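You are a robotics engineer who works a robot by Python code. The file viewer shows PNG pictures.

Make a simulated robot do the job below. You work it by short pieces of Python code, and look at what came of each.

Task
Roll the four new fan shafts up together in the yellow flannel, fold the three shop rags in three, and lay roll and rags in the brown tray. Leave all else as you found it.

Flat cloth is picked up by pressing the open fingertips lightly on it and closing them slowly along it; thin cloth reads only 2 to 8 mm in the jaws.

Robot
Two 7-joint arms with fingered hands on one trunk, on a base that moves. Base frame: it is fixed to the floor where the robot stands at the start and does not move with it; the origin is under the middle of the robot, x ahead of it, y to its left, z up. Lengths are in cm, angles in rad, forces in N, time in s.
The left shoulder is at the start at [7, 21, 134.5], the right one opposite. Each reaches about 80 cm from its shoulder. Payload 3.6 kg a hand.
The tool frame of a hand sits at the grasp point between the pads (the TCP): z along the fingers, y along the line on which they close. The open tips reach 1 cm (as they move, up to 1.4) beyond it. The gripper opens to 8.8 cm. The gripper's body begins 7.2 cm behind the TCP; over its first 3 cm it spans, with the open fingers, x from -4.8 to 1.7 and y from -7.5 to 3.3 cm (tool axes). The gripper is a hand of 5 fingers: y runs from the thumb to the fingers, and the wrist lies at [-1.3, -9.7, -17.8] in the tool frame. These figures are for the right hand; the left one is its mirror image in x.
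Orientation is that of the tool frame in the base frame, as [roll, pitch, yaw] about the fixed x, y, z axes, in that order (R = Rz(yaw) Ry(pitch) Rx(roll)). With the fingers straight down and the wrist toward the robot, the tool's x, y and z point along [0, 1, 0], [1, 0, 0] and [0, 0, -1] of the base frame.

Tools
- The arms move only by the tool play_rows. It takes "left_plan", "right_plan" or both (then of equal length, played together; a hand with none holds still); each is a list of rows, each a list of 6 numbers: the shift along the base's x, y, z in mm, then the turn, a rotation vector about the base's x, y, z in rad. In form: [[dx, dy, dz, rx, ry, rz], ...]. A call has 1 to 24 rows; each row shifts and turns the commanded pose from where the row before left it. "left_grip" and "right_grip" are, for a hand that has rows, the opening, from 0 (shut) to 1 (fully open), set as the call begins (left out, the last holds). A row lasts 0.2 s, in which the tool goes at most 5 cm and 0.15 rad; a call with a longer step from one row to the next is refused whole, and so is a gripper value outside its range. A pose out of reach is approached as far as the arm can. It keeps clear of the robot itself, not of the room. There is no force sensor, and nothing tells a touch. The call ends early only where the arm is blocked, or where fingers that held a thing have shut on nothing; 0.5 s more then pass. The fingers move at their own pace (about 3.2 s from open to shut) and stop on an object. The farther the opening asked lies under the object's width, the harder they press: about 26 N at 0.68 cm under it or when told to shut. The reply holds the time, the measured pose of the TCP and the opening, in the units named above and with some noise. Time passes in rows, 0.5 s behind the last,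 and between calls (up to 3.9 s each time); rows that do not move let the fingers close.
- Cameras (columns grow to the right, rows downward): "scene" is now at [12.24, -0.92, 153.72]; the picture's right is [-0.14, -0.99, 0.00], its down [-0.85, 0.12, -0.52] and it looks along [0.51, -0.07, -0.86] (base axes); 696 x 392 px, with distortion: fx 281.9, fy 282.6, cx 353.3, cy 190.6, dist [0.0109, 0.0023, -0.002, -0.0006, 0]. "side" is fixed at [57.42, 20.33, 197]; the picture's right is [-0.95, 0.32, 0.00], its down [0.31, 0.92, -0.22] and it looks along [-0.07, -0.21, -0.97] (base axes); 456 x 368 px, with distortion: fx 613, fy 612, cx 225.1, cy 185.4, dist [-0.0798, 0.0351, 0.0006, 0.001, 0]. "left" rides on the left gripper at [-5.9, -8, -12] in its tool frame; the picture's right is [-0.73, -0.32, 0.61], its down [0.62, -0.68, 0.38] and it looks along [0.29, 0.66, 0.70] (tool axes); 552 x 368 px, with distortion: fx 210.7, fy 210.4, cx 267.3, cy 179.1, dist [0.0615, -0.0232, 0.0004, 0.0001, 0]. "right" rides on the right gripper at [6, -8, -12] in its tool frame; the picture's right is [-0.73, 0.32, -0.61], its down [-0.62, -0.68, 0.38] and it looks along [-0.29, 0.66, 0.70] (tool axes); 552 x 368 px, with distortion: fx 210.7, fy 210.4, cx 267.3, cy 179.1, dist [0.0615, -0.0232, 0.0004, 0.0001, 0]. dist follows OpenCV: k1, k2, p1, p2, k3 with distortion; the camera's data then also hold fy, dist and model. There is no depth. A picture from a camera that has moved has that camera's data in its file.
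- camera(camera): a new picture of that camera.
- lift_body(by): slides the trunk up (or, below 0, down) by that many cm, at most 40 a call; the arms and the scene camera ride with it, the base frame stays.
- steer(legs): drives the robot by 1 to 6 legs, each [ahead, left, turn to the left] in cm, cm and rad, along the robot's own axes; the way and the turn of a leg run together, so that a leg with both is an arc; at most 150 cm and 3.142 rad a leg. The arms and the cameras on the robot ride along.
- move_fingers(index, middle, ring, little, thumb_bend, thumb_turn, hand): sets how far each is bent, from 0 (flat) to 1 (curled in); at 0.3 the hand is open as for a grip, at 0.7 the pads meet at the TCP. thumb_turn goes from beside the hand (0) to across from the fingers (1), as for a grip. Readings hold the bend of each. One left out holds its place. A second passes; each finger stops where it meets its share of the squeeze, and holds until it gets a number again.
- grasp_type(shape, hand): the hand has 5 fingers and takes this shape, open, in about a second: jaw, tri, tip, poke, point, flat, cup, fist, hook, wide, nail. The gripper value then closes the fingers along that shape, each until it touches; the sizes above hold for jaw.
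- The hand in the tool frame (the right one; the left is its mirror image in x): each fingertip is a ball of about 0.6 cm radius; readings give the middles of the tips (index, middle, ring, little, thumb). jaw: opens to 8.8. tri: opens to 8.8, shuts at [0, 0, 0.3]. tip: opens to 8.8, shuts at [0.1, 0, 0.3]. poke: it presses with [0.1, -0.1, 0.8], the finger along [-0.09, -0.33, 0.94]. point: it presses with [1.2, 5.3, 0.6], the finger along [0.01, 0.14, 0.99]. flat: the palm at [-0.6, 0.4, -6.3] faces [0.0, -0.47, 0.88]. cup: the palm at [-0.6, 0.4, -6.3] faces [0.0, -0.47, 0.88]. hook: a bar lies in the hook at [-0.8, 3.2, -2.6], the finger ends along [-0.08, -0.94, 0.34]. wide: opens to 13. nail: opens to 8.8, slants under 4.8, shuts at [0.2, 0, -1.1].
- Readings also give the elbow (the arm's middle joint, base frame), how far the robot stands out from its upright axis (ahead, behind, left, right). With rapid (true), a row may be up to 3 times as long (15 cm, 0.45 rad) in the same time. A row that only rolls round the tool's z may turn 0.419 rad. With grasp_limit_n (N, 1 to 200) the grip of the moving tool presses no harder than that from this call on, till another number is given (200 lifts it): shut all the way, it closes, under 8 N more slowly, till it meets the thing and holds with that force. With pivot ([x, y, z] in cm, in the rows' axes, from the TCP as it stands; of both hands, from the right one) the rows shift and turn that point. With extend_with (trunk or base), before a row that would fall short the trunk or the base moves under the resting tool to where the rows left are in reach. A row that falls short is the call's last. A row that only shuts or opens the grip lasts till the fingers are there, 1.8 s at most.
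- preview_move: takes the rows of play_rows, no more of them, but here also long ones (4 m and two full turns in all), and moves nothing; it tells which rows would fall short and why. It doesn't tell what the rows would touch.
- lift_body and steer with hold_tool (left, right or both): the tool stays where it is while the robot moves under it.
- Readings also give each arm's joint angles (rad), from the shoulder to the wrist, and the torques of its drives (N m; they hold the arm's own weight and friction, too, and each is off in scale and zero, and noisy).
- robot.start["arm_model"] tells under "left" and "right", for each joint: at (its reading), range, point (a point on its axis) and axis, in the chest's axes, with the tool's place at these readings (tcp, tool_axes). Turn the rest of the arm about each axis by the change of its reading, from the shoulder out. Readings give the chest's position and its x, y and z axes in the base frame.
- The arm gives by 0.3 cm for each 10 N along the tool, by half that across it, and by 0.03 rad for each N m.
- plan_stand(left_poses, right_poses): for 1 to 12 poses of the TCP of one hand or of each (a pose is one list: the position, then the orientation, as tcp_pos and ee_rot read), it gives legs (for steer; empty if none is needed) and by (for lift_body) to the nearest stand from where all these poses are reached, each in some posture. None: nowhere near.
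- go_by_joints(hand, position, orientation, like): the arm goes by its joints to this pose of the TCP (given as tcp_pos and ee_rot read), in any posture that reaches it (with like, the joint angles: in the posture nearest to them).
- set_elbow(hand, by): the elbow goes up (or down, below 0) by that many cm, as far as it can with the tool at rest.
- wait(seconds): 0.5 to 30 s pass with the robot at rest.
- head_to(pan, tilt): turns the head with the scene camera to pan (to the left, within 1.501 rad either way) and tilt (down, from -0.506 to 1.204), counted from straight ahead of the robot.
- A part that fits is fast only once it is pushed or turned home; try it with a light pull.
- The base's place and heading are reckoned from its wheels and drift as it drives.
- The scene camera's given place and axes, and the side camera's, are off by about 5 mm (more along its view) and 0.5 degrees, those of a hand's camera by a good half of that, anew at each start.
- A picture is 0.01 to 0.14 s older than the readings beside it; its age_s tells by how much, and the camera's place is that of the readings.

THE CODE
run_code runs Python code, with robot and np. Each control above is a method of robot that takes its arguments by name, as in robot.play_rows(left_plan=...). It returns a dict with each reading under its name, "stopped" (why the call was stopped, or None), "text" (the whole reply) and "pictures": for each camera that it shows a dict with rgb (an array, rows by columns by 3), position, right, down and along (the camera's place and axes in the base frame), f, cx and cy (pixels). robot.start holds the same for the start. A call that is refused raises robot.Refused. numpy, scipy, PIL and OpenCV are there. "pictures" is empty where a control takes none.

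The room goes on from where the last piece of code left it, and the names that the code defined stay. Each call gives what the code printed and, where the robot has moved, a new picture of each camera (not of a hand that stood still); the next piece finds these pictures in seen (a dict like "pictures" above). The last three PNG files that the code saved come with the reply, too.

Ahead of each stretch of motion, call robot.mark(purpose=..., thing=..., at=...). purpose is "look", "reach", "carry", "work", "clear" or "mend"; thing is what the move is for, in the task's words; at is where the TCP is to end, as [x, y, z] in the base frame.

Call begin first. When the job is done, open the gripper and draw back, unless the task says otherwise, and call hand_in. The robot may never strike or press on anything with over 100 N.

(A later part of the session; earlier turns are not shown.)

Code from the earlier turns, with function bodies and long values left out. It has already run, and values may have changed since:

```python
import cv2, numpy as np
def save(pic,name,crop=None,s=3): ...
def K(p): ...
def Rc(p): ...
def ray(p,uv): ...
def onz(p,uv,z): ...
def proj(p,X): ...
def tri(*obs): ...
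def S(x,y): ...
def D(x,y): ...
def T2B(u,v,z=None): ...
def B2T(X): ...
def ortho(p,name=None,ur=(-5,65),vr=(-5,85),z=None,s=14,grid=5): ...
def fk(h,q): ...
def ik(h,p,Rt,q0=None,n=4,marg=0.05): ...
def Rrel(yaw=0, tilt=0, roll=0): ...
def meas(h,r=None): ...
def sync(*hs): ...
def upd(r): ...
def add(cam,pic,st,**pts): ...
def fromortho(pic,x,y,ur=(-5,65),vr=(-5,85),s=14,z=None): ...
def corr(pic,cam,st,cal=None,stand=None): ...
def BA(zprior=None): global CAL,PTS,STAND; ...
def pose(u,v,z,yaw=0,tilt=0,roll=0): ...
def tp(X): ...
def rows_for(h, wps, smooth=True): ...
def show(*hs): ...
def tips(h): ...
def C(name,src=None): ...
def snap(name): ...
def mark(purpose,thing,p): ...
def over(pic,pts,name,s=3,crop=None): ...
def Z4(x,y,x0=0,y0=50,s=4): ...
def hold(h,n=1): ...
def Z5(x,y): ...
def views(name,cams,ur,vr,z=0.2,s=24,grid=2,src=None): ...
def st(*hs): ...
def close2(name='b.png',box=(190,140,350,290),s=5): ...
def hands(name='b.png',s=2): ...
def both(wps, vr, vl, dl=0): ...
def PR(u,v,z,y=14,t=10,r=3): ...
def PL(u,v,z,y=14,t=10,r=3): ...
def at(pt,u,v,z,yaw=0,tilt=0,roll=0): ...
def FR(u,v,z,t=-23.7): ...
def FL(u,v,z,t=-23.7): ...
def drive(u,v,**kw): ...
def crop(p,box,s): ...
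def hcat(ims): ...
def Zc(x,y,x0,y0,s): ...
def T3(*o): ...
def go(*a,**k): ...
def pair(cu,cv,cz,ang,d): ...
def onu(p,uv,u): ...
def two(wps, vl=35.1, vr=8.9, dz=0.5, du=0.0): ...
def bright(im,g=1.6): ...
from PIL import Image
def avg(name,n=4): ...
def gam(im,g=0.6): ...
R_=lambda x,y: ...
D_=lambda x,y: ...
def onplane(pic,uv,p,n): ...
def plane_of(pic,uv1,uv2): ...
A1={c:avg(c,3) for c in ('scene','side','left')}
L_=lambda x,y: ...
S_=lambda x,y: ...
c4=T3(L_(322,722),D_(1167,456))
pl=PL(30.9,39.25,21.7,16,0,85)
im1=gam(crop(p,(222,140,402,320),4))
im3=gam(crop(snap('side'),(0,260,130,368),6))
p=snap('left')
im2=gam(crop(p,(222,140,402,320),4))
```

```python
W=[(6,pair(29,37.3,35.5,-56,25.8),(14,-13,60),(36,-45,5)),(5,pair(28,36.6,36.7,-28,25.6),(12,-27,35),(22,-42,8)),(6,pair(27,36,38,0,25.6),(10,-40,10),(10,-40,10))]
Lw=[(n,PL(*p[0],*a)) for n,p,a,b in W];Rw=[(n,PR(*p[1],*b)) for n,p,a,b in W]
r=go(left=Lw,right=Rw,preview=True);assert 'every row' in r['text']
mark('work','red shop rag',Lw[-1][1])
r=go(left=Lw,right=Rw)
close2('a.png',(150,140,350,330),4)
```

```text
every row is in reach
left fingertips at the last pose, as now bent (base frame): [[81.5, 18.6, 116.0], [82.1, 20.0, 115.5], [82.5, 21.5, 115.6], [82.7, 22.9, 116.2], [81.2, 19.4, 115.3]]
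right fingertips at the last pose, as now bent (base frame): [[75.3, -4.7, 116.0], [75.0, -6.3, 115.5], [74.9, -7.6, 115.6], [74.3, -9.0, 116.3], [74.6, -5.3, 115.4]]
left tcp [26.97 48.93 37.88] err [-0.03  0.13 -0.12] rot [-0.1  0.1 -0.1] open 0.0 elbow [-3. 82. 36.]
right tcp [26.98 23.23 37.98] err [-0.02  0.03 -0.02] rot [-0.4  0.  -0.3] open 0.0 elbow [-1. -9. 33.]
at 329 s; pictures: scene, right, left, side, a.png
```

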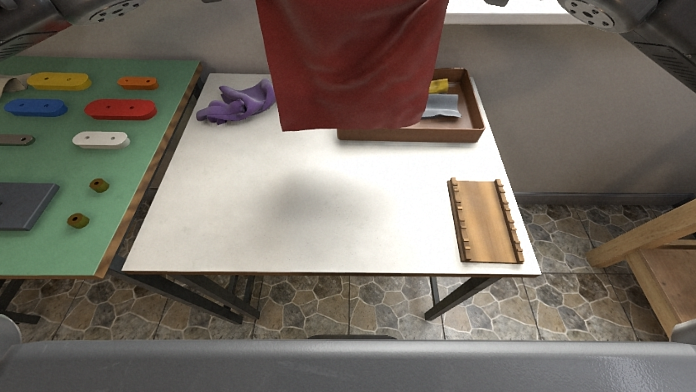

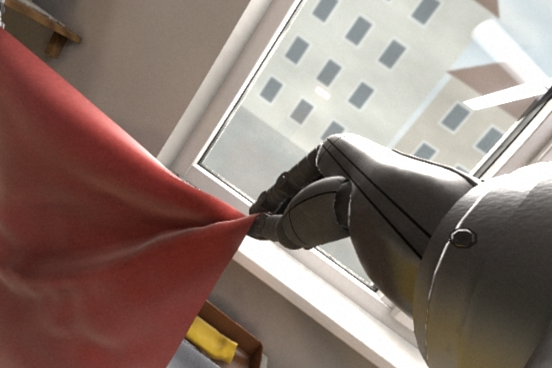

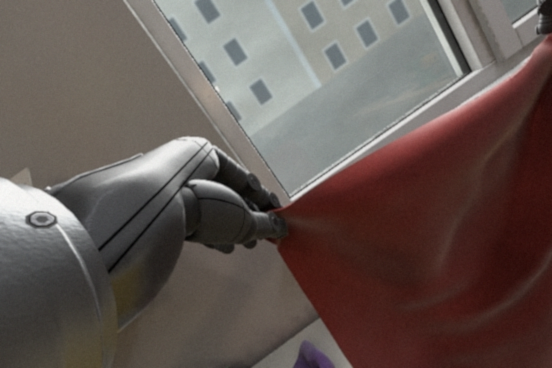

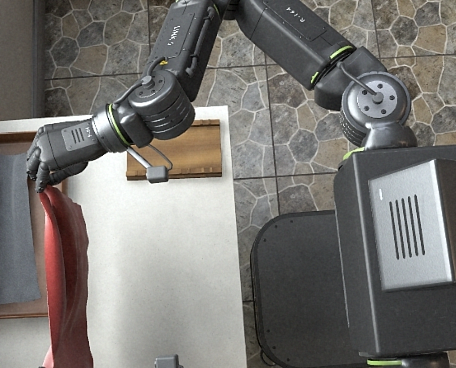

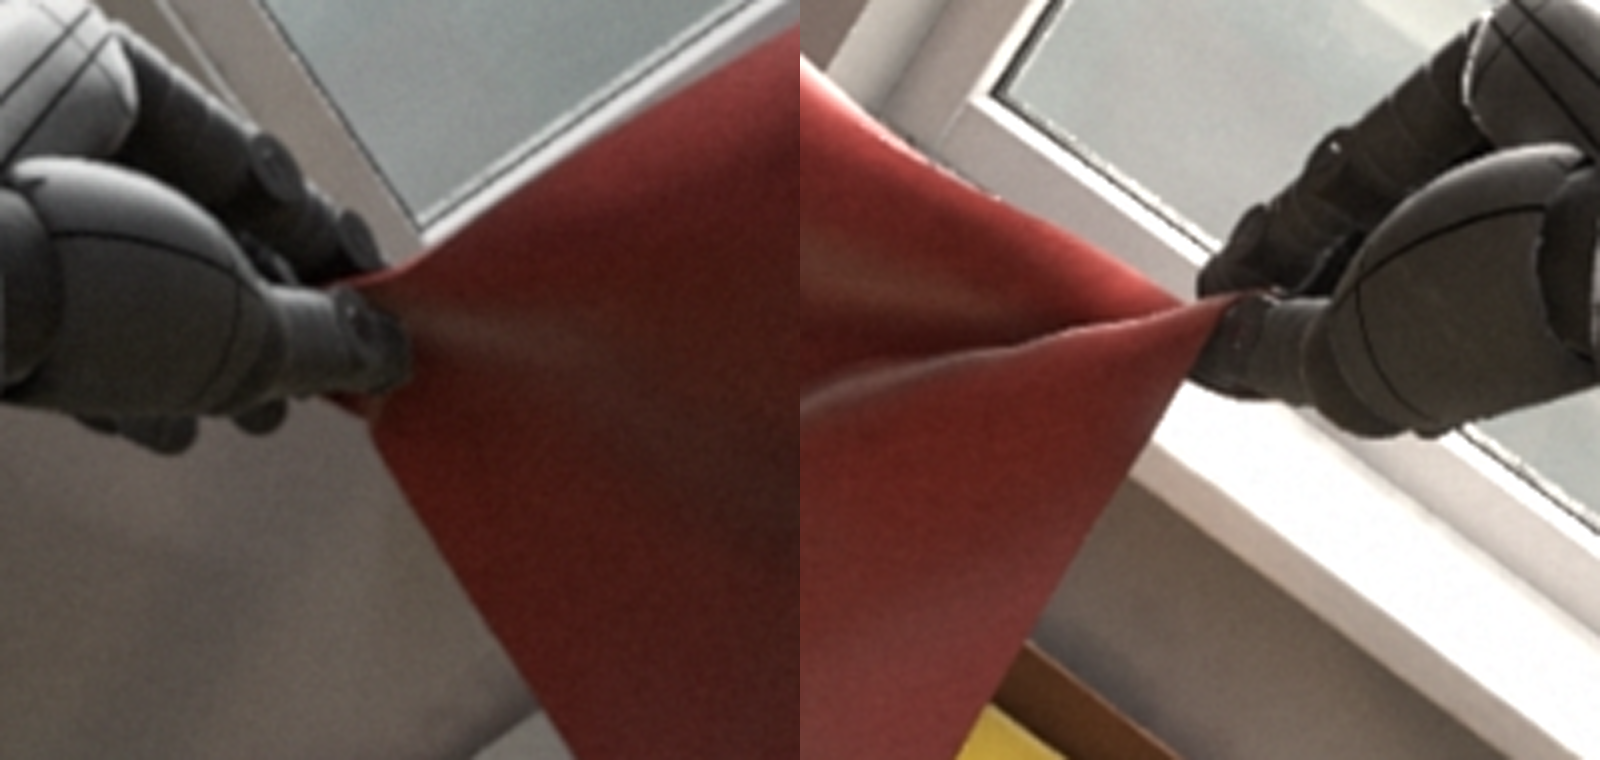

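```python
A1={c:avg(c,3) for c in ('scene','side','left','right')}
Image.fromarray(gam(crop(A1['scene'],(240,0,470,150),6))).save('a.png')
Image.fromarray(gam(crop(A1['side'],(0,150,130,368),4))).save('b.png')
Image.fromarray(gam(crop(A1['right'],(0,0,330,368),3))).save('c.png')
```

```text
at 330 s; pictures: a.png, b.png, c.png
```

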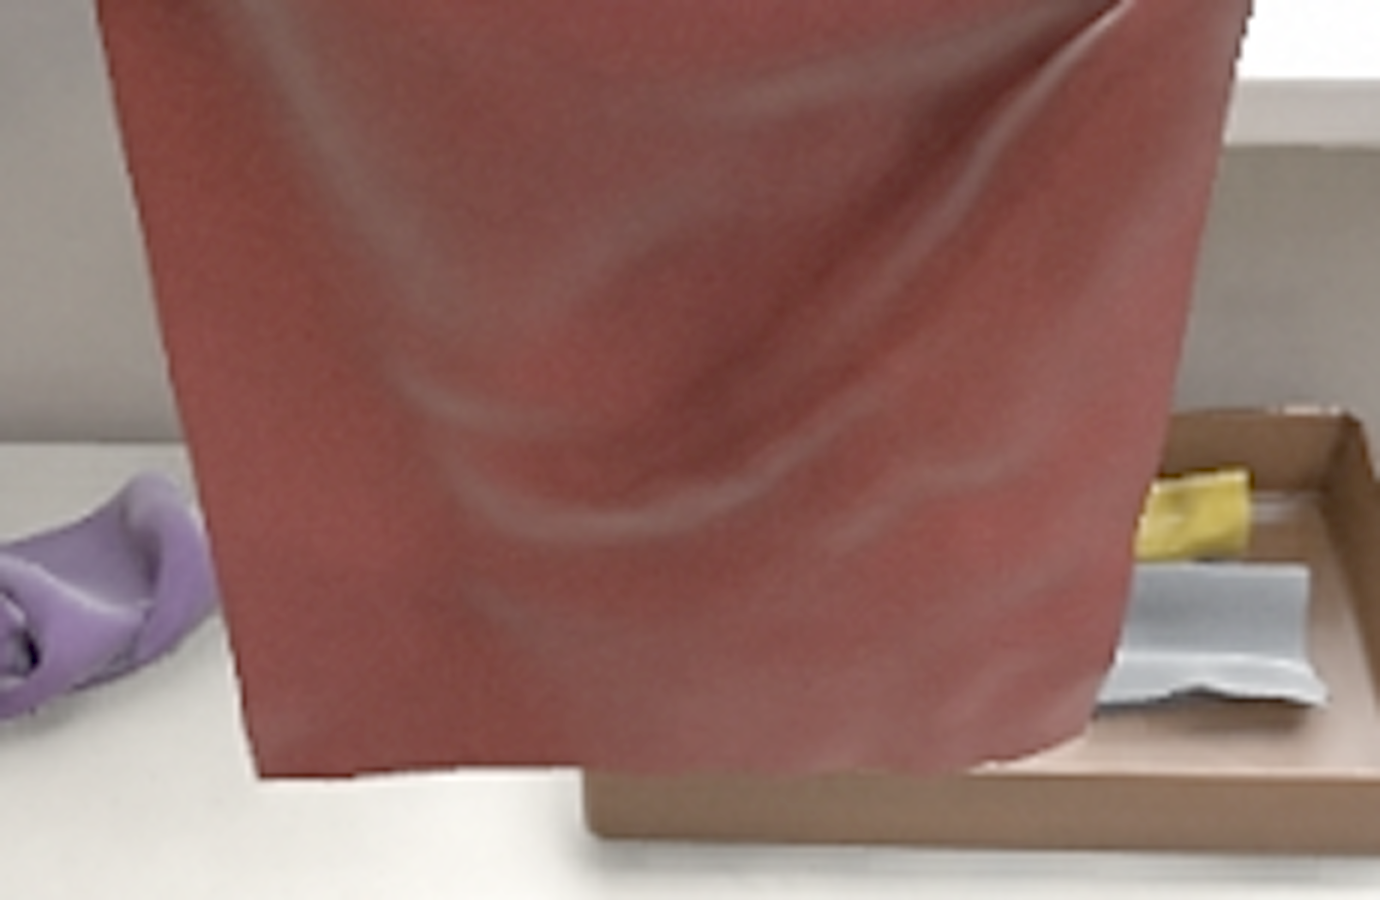

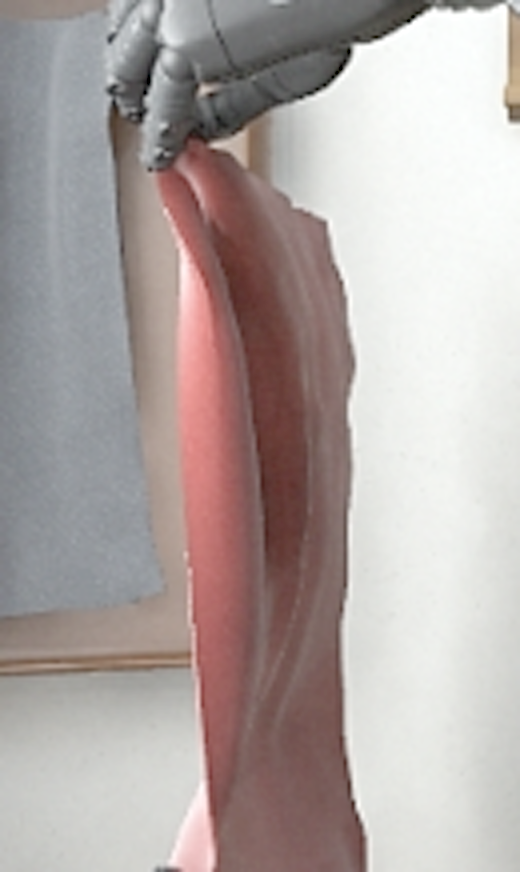

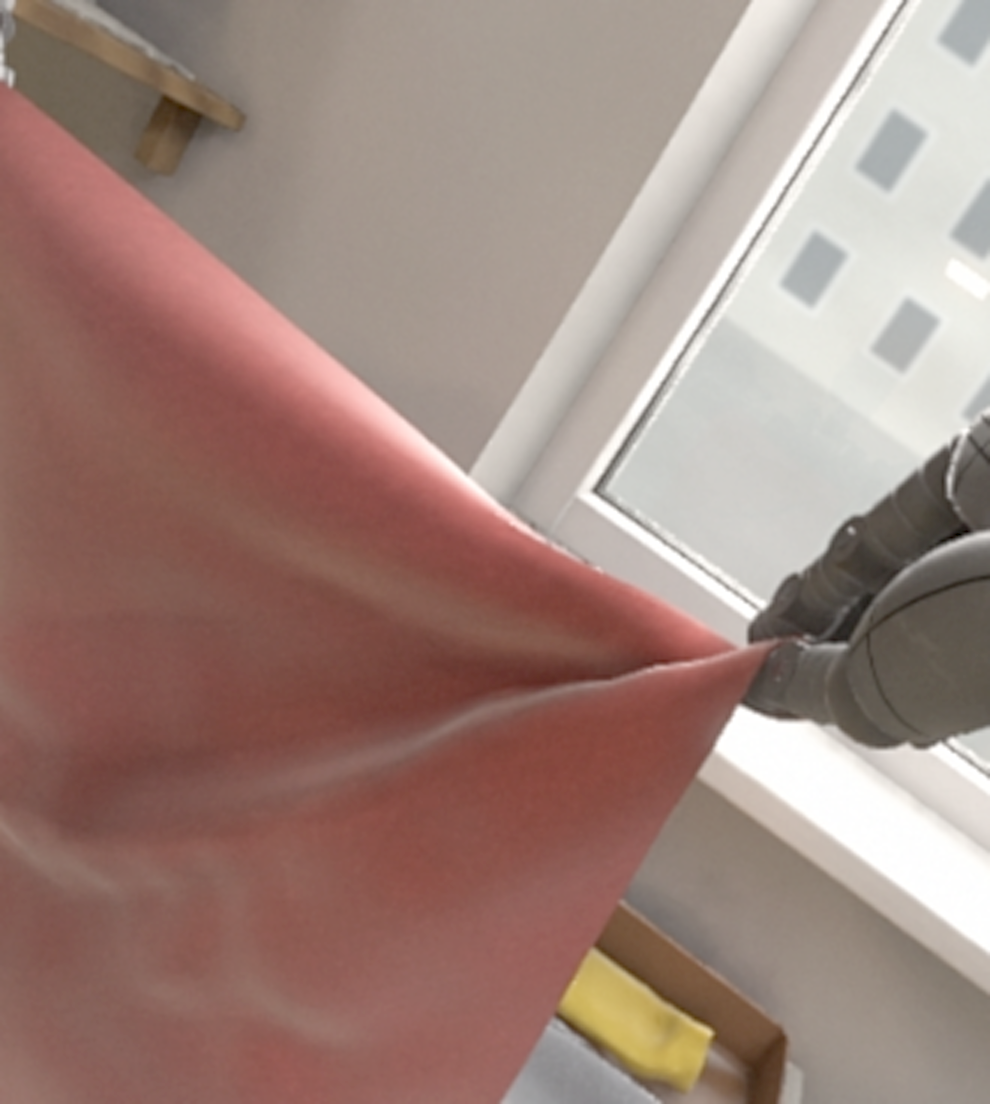

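```python
W=[(6,pair(27,36.8,36.5,32,25.8),(10,-41,2),(6,-24,36)),(7,pair(27,38,34.5,70,26.2),(10,-42,-10),(0,-4,72))]
Lw=[(n,PL(*p[0],*a)) for n,p,a,b in W];Rw=[(n,PR(*p[1],*b)) for n,p,a,b in W]
print(W)
r=go(left=Lw,right=Rw,preview=True);assert 'every row' in r['text']
mark('mend','red shop rag',Rw[-1][1])
r=go(left=Lw,right=Rw)
A1={c:snap(c) for c in ('scene','side','right')}
Image.fromarray(gam(crop(A1['right'],(0,60,330,330),4))).save('a.png')
Image.fromarray(hcat([gam(crop(A1['scene'],(275,0,415,140),6)),gam(crop(A1['side'],(0,240,130,368),6))])).save('b.png')
```

```text
[(6, ((27, np.float64(47.739820440417894), np.float64(43.33595850860834)), (27, np.float64(25.8601795595821), np.float64(29.664041491391657))), (10, -41, 2), (6, -24, 36)), (7, ((27, np.float64(42.480463877566265), np.float64(46.8099733322954)), (27, np.float64(33.519536122433735), np.float64(22.1900266677046))), (10, -42, -10), (0, -4, 72))]
every row is in reach
left fingertips at the last pose, as now bent (base frame): [[80.1, 12.5, 124.6], [80.5, 14.1, 124.6], [80.4, 15.6, 125.0], [80.2, 16.9, 125.9], [79.7, 13.4, 124.1]]
right fingertips at the last pose, as now bent (base frame): [[78.0, 5.1, 100.7], [77.5, 4.7, 99.1], [77.4, 4.0, 98.0], [77.1, 2.6, 97.1], [77.0, 5.1, 100.1]]
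left tcp [27.03 42.53 46.63] err [ 0.03  0.05 -0.18] rot [ 0.3 -0.1 -0.1] open 0.0 elbow [ 1. 72. 50.]
right tcp [26.96 33.47 22.25] err [-0.04 -0.05  0.06] rot [-0. -0. -0.] open 0.0 elbow [-2. -6. 21.]
at 334 s; pictures: scene, right, left, side, a.png, b.png
```

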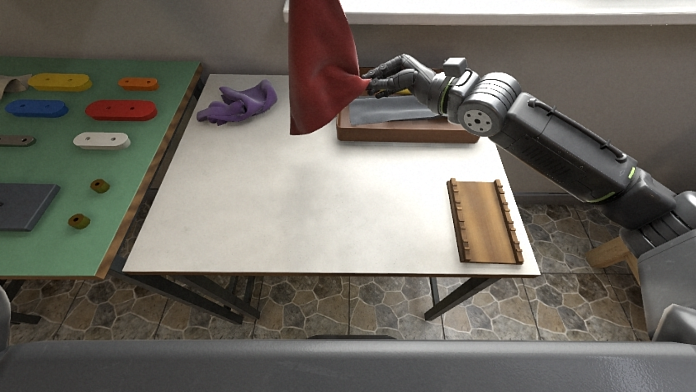

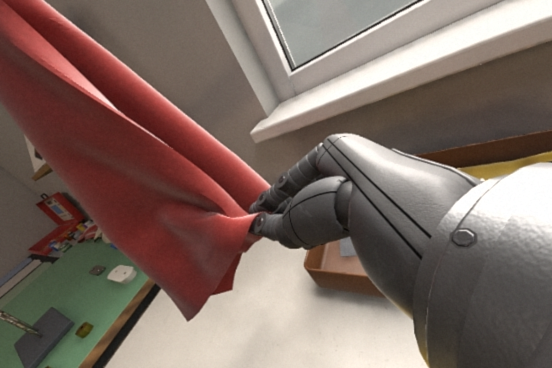

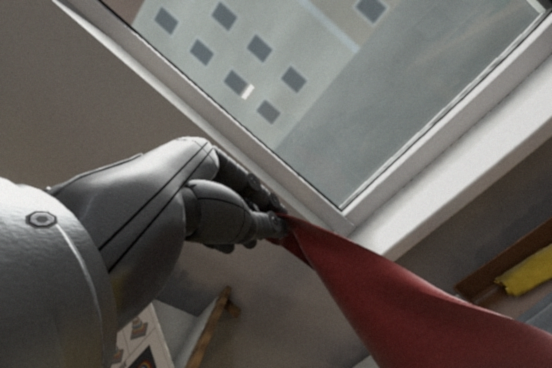

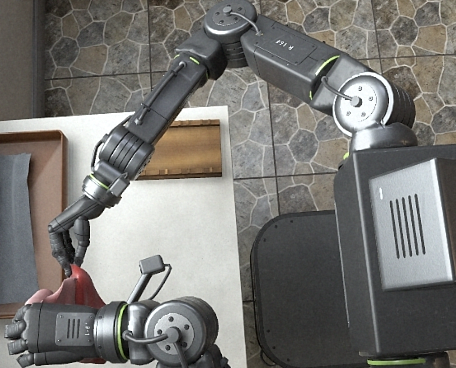

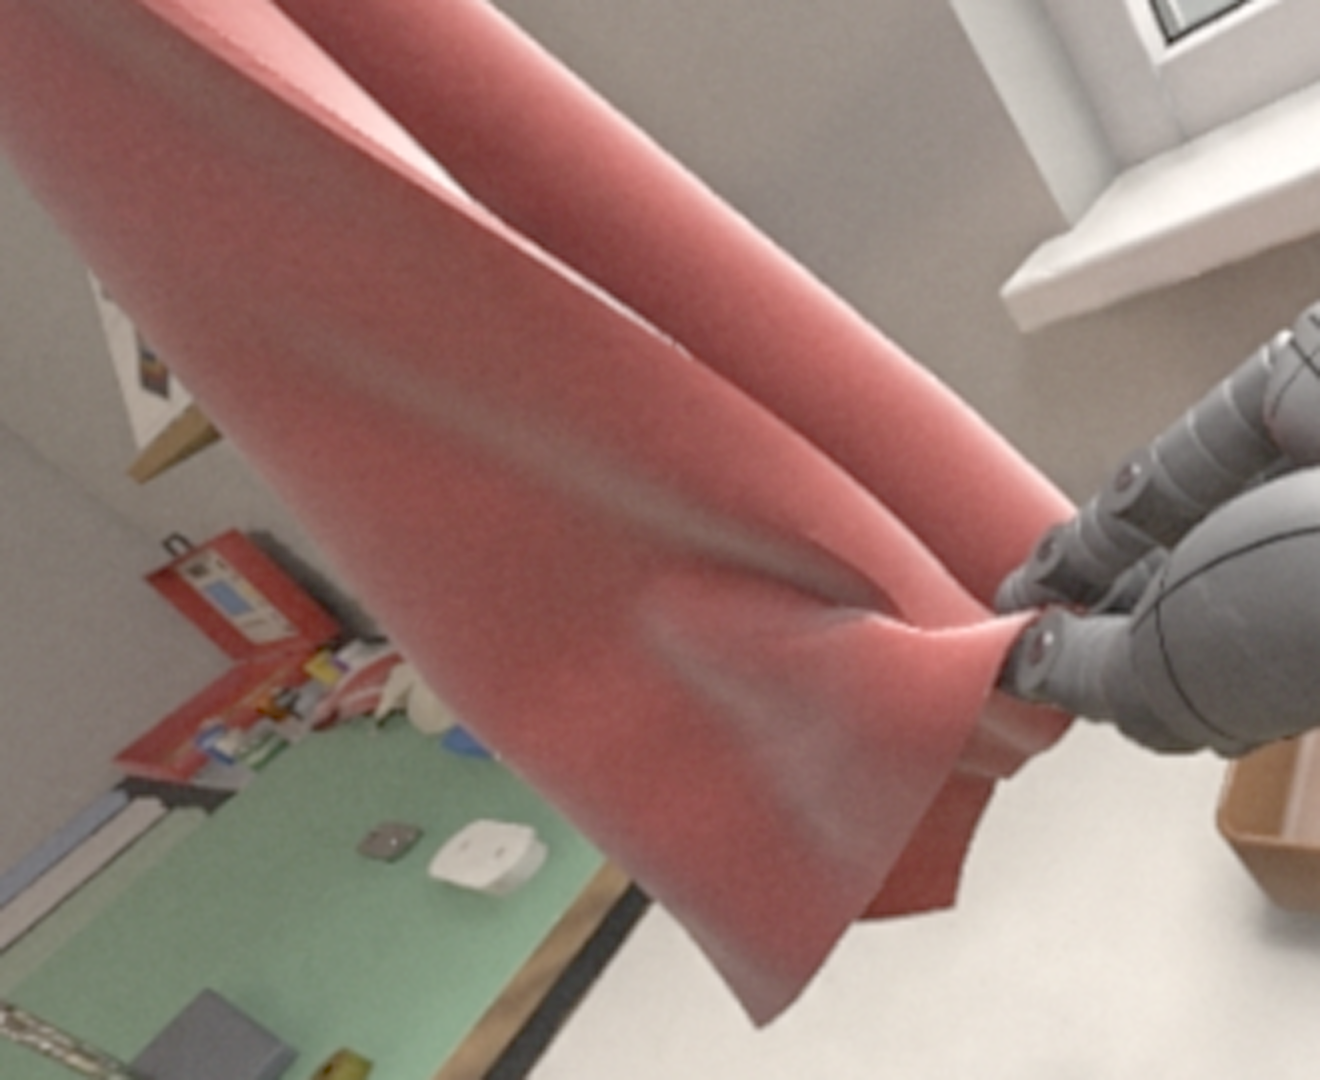

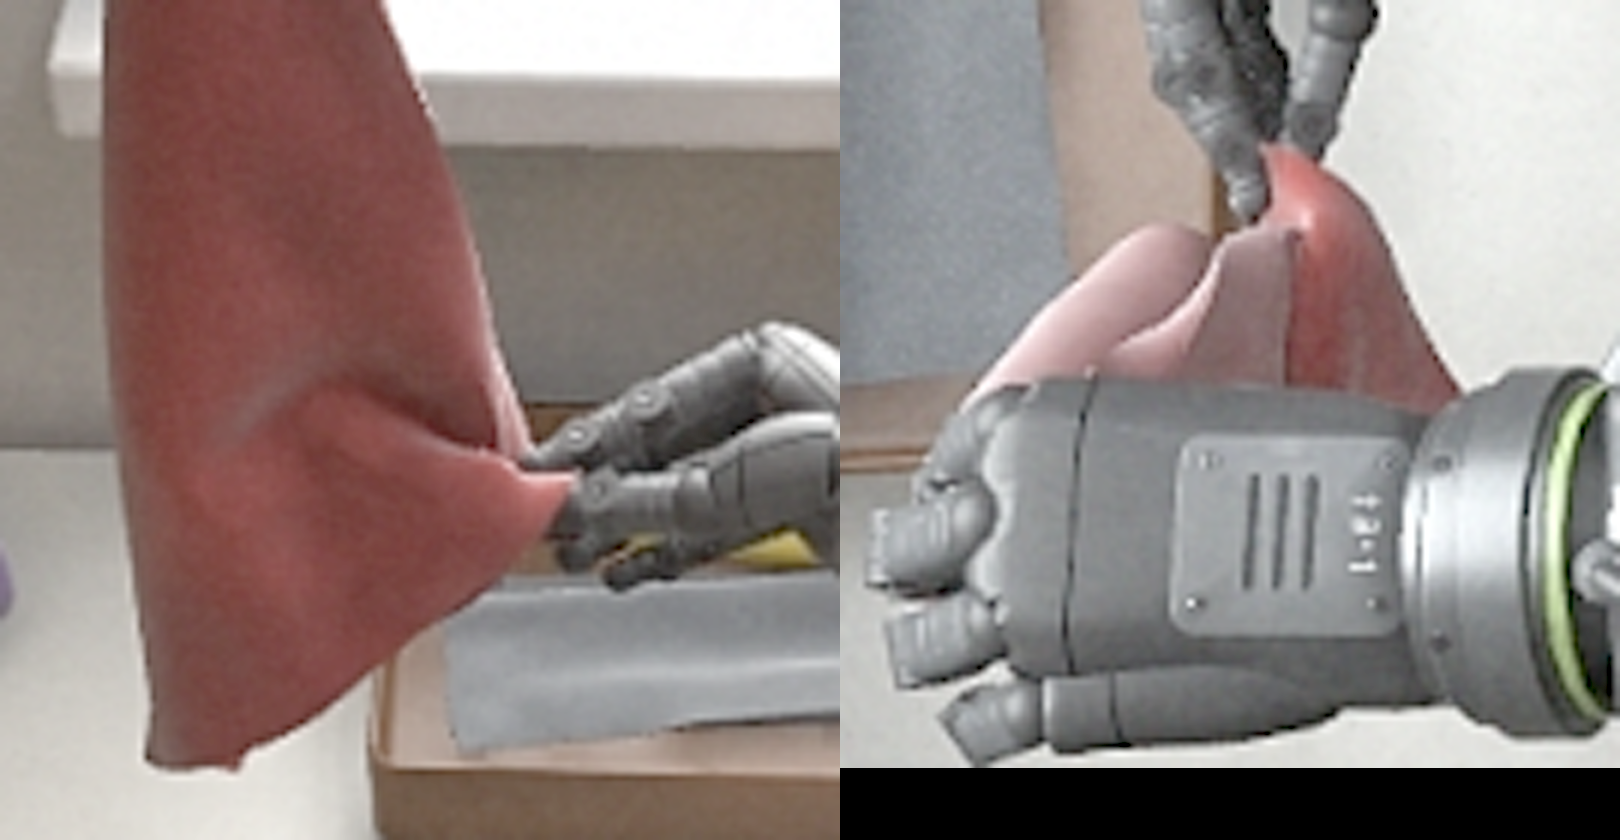

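```python
pr=PR(27,32,20.5,0,0,85)
mark('mend','red shop rag',pr)
r=go(right=[(3,PR(27,33.5,21.8,0,-3,75)),(6,pr)],rg=4.8)
```

```text
right tcp [26.97 31.94 20.45] err [-0.03 -0.06 -0.05] rot [-0.3  0.2  0.1] open 4.68 elbow [-3. -7. 22.]
at 337 s; pictures: scene, right, side
```

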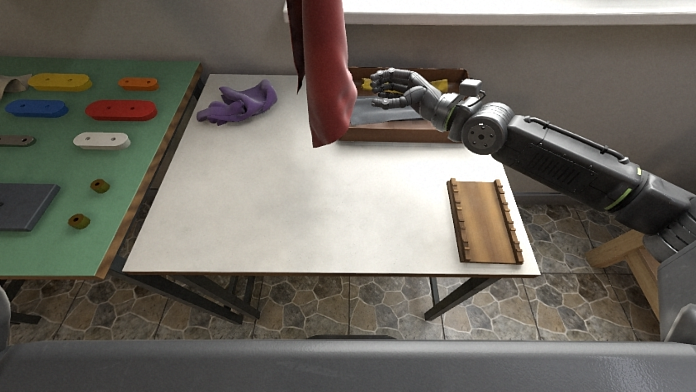

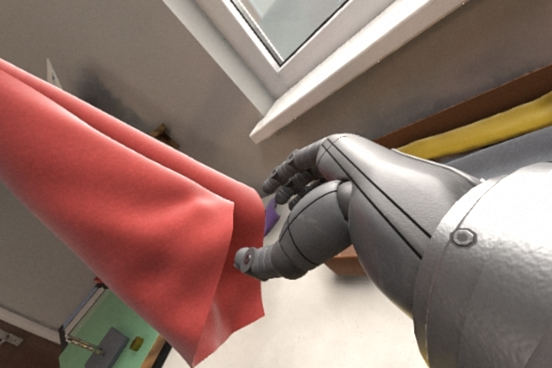

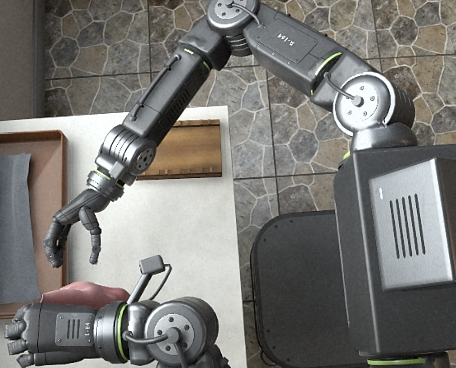

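```python
A1={c:avg(c,2) for c in ('scene','side','right')}
Image.fromarray(gam(crop(A1['right'],(0,60,330,330),4))).save('a.png')
Image.fromarray(hcat([gam(crop(A1['scene'],(275,0,415,140),6)),gam(crop(A1['side'],(0,240,130,368),6))])).save('b.png')
```

```text
at 339 s; pictures: a.png, b.png
```

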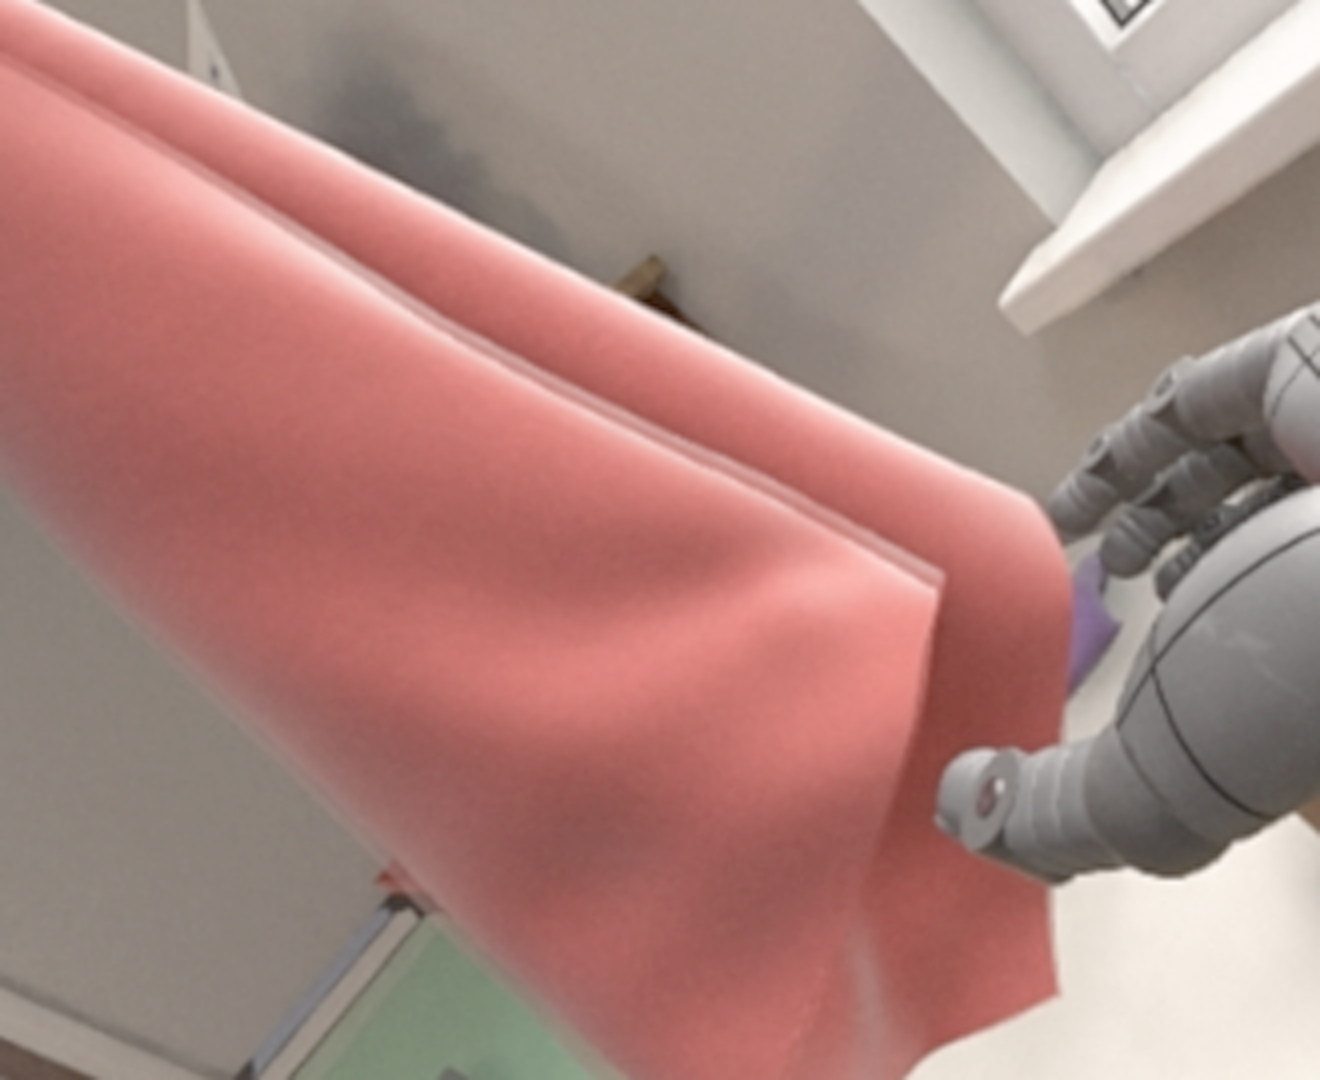

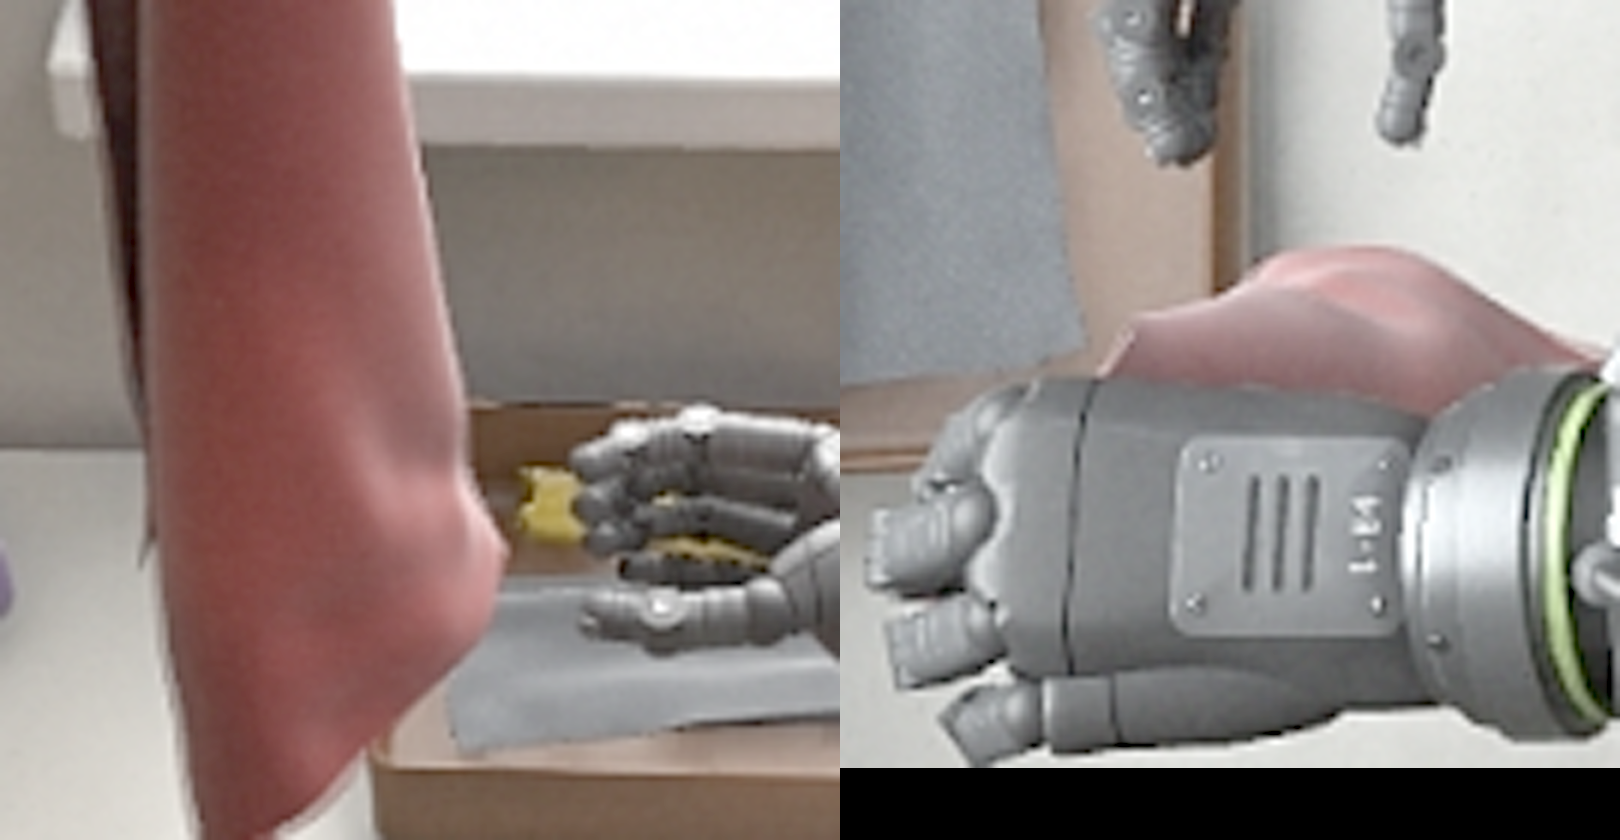

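```python
A1={c:avg(c,2) for c in ('scene','side','right','left')}
Image.fromarray(gam(crop(A1['right'],(100,130,330,368),5))).save('a.png')
Image.fromarray(hcat([gam(crop(A1['scene'],(275,0,415,150),6)),gam(crop(A1['side'],(0,240,130,368),6))])).save('b.png')
Image.fromarray(gam(crop(A1['left'],(250,170,552,368),4))).save('c.png')
R_=lambda x,y:(A1['right'],Zc(x,y,0,60,4)); S_=lambda x,y:(A1['scene'],Zc(x,y,275,0,6))
T3(R_(940,585),S_(470,480));T3(R_(940,585),S_(505,550));T3(R_(940,585),D_(1250,285));T3(R_(1035,500),D_(1135,320))
```

```text
[28.68 35.87 21.53] [0.04, 0.04]
[27.33 34.74 21.27] [0.91, 0.91]
[28.35 36.21 21.32] [0.47, 0.47]
[32.05 36.59 20.  ] [0.79, 0.79]
at 342 s; pictures: a.png, b.png, c.png
```

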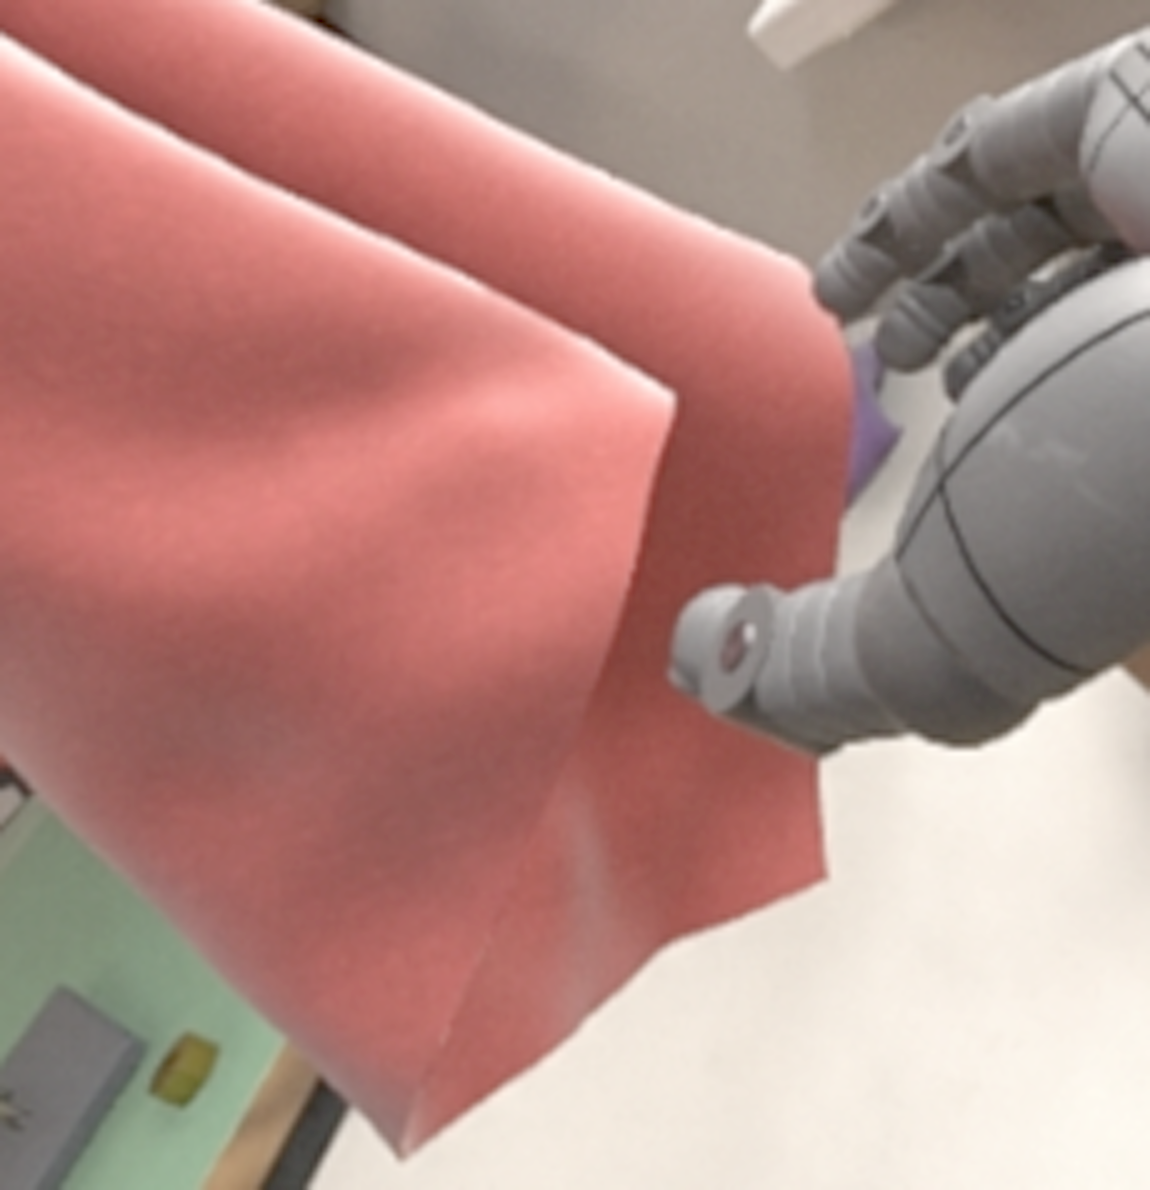

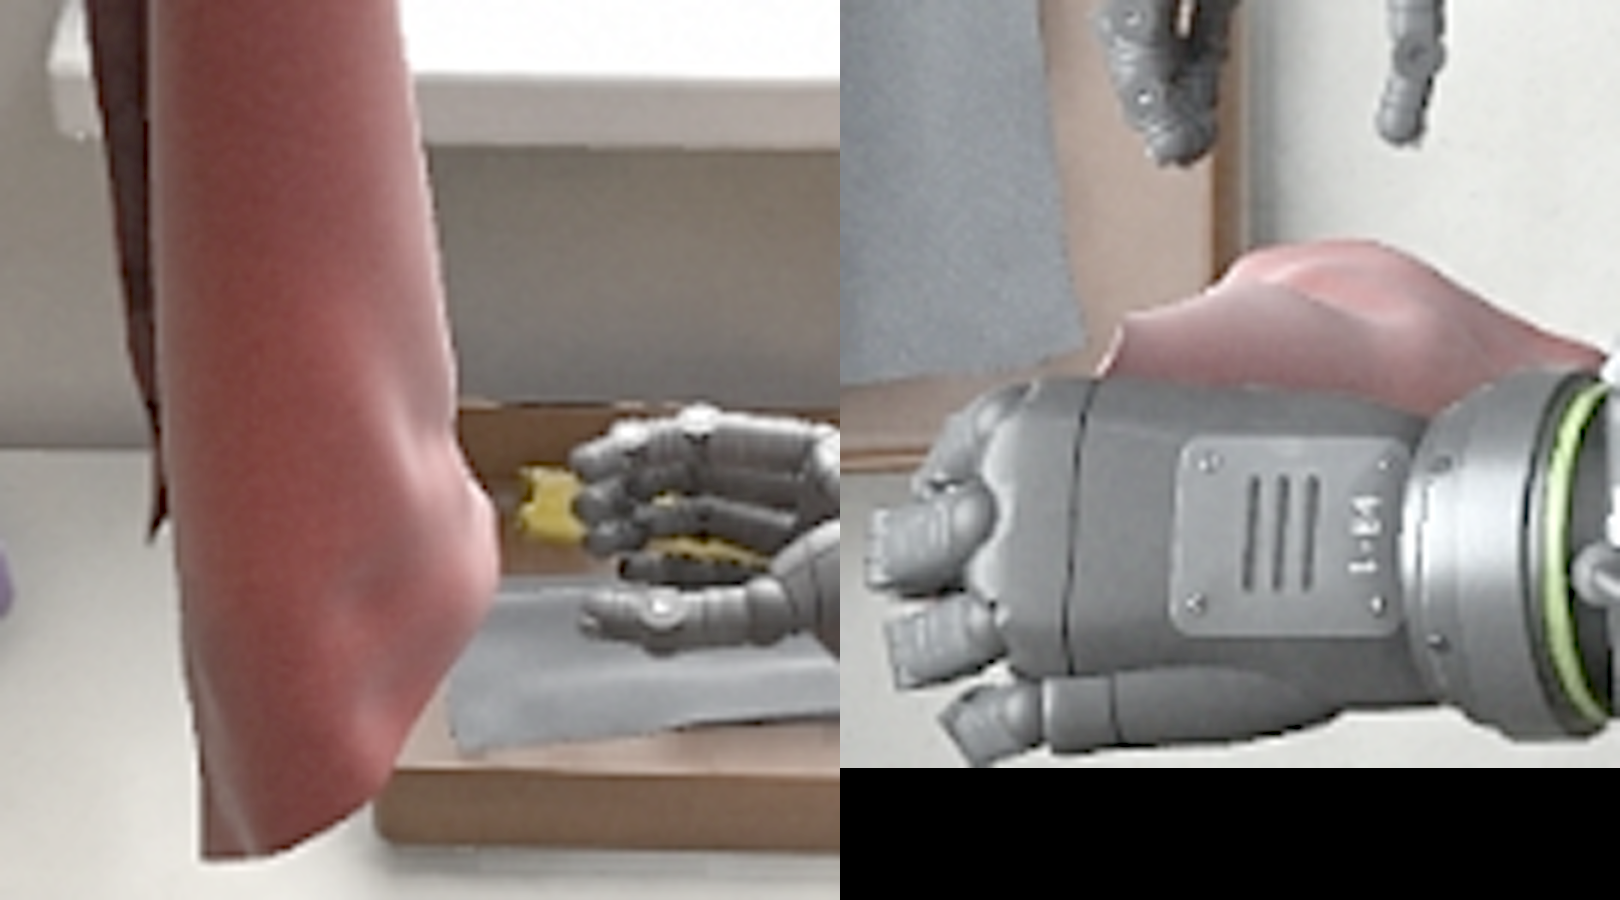

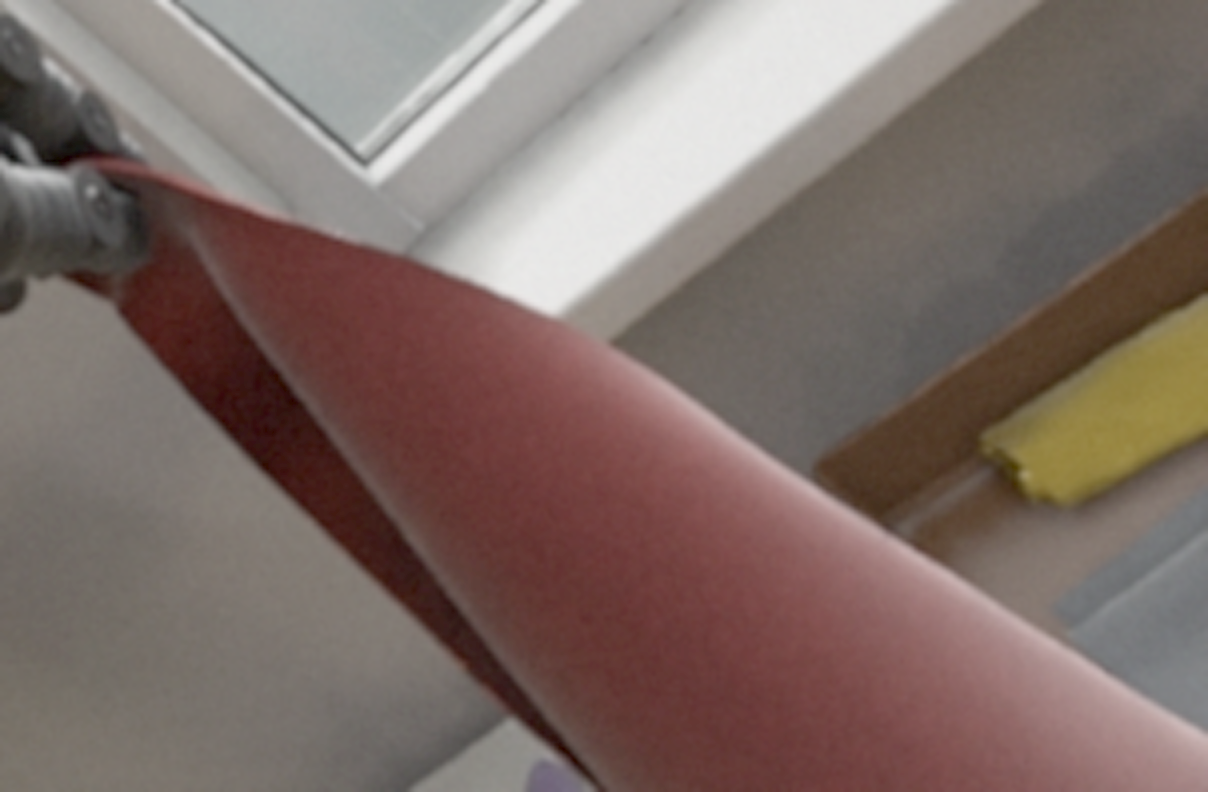

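```python
pl=PL(30.5,42.5,48,65,-42,-10); pr=PR(28.3,32.3,23,25,0,85)
r=go(left=[(10,pl)],right=[(10,pr)],preview=True);assert 'every row' in r['text']
mark('mend','red shop rag',pr)
r=go(left=[(10,pl)],right=[(10,pr)],rg=3.8)
```

```text
every row is in reach
left fingertips at the last pose, as now bent (base frame): [[82.7, 11.7, 125.8], [84.2, 12.4, 125.8], [85.4, 13.3, 126.2], [86.3, 14.1, 127.1], [83.1, 12.6, 125.3]]
right fingertips at the last pose, as now bent (base frame): [[81.3, 4.0, 101.5], [81.2, 3.9, 100.0], [81.4, 3.5, 98.8], [81.8, 2.4, 97.5], [75.3, 2.8, 101.0]]
left tcp [30.52 42.63 47.9 ] err [ 0.02  0.13 -0.1 ] rot [-0.1  0.2 -0.2] open 0.0 elbow [ 1. 77. 42.]
right tcp [28.18 32.38 22.97] err [-0.12  0.08 -0.03] rot [-0.1  0.2 -0.2] open 3.78 elbow [ 5. -2. 37.]
at 346 s; pictures: scene, right, left, side
```

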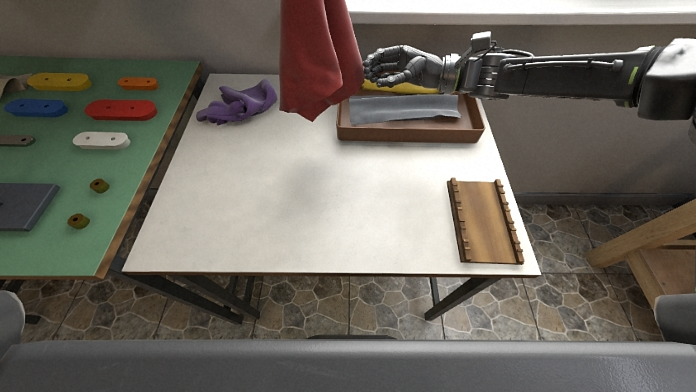

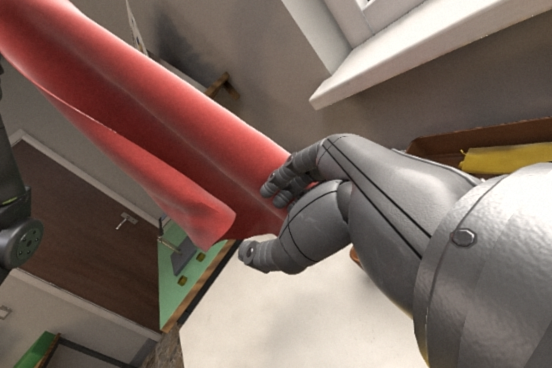

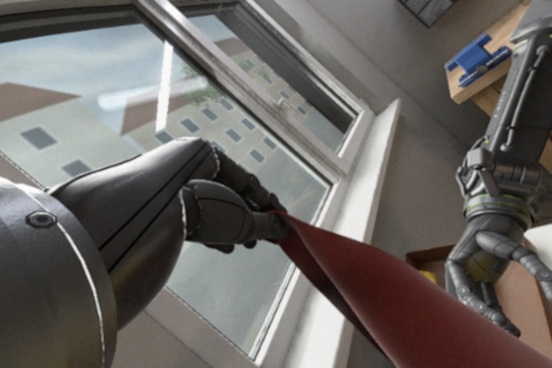

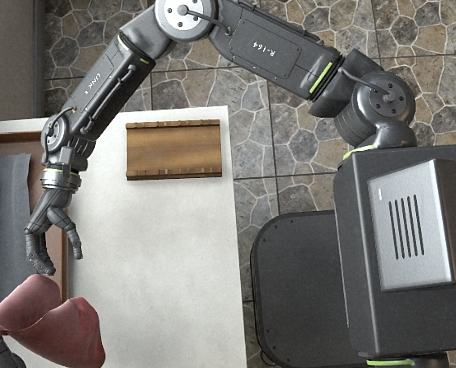

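```python
A1={c:avg(c,2) for c in ('scene','side','right')}
Image.fromarray(gam(crop(A1['right'],(100,130,330,368),5))).save('a.png')
Image.fromarray(hcat([gam(crop(A1['scene'],(275,0,415,150),6)),gam(crop(A1['side'],(0,240,130,368),6))])).save('b.png')
```

```text
at 348 s; pictures: a.png, b.png
```

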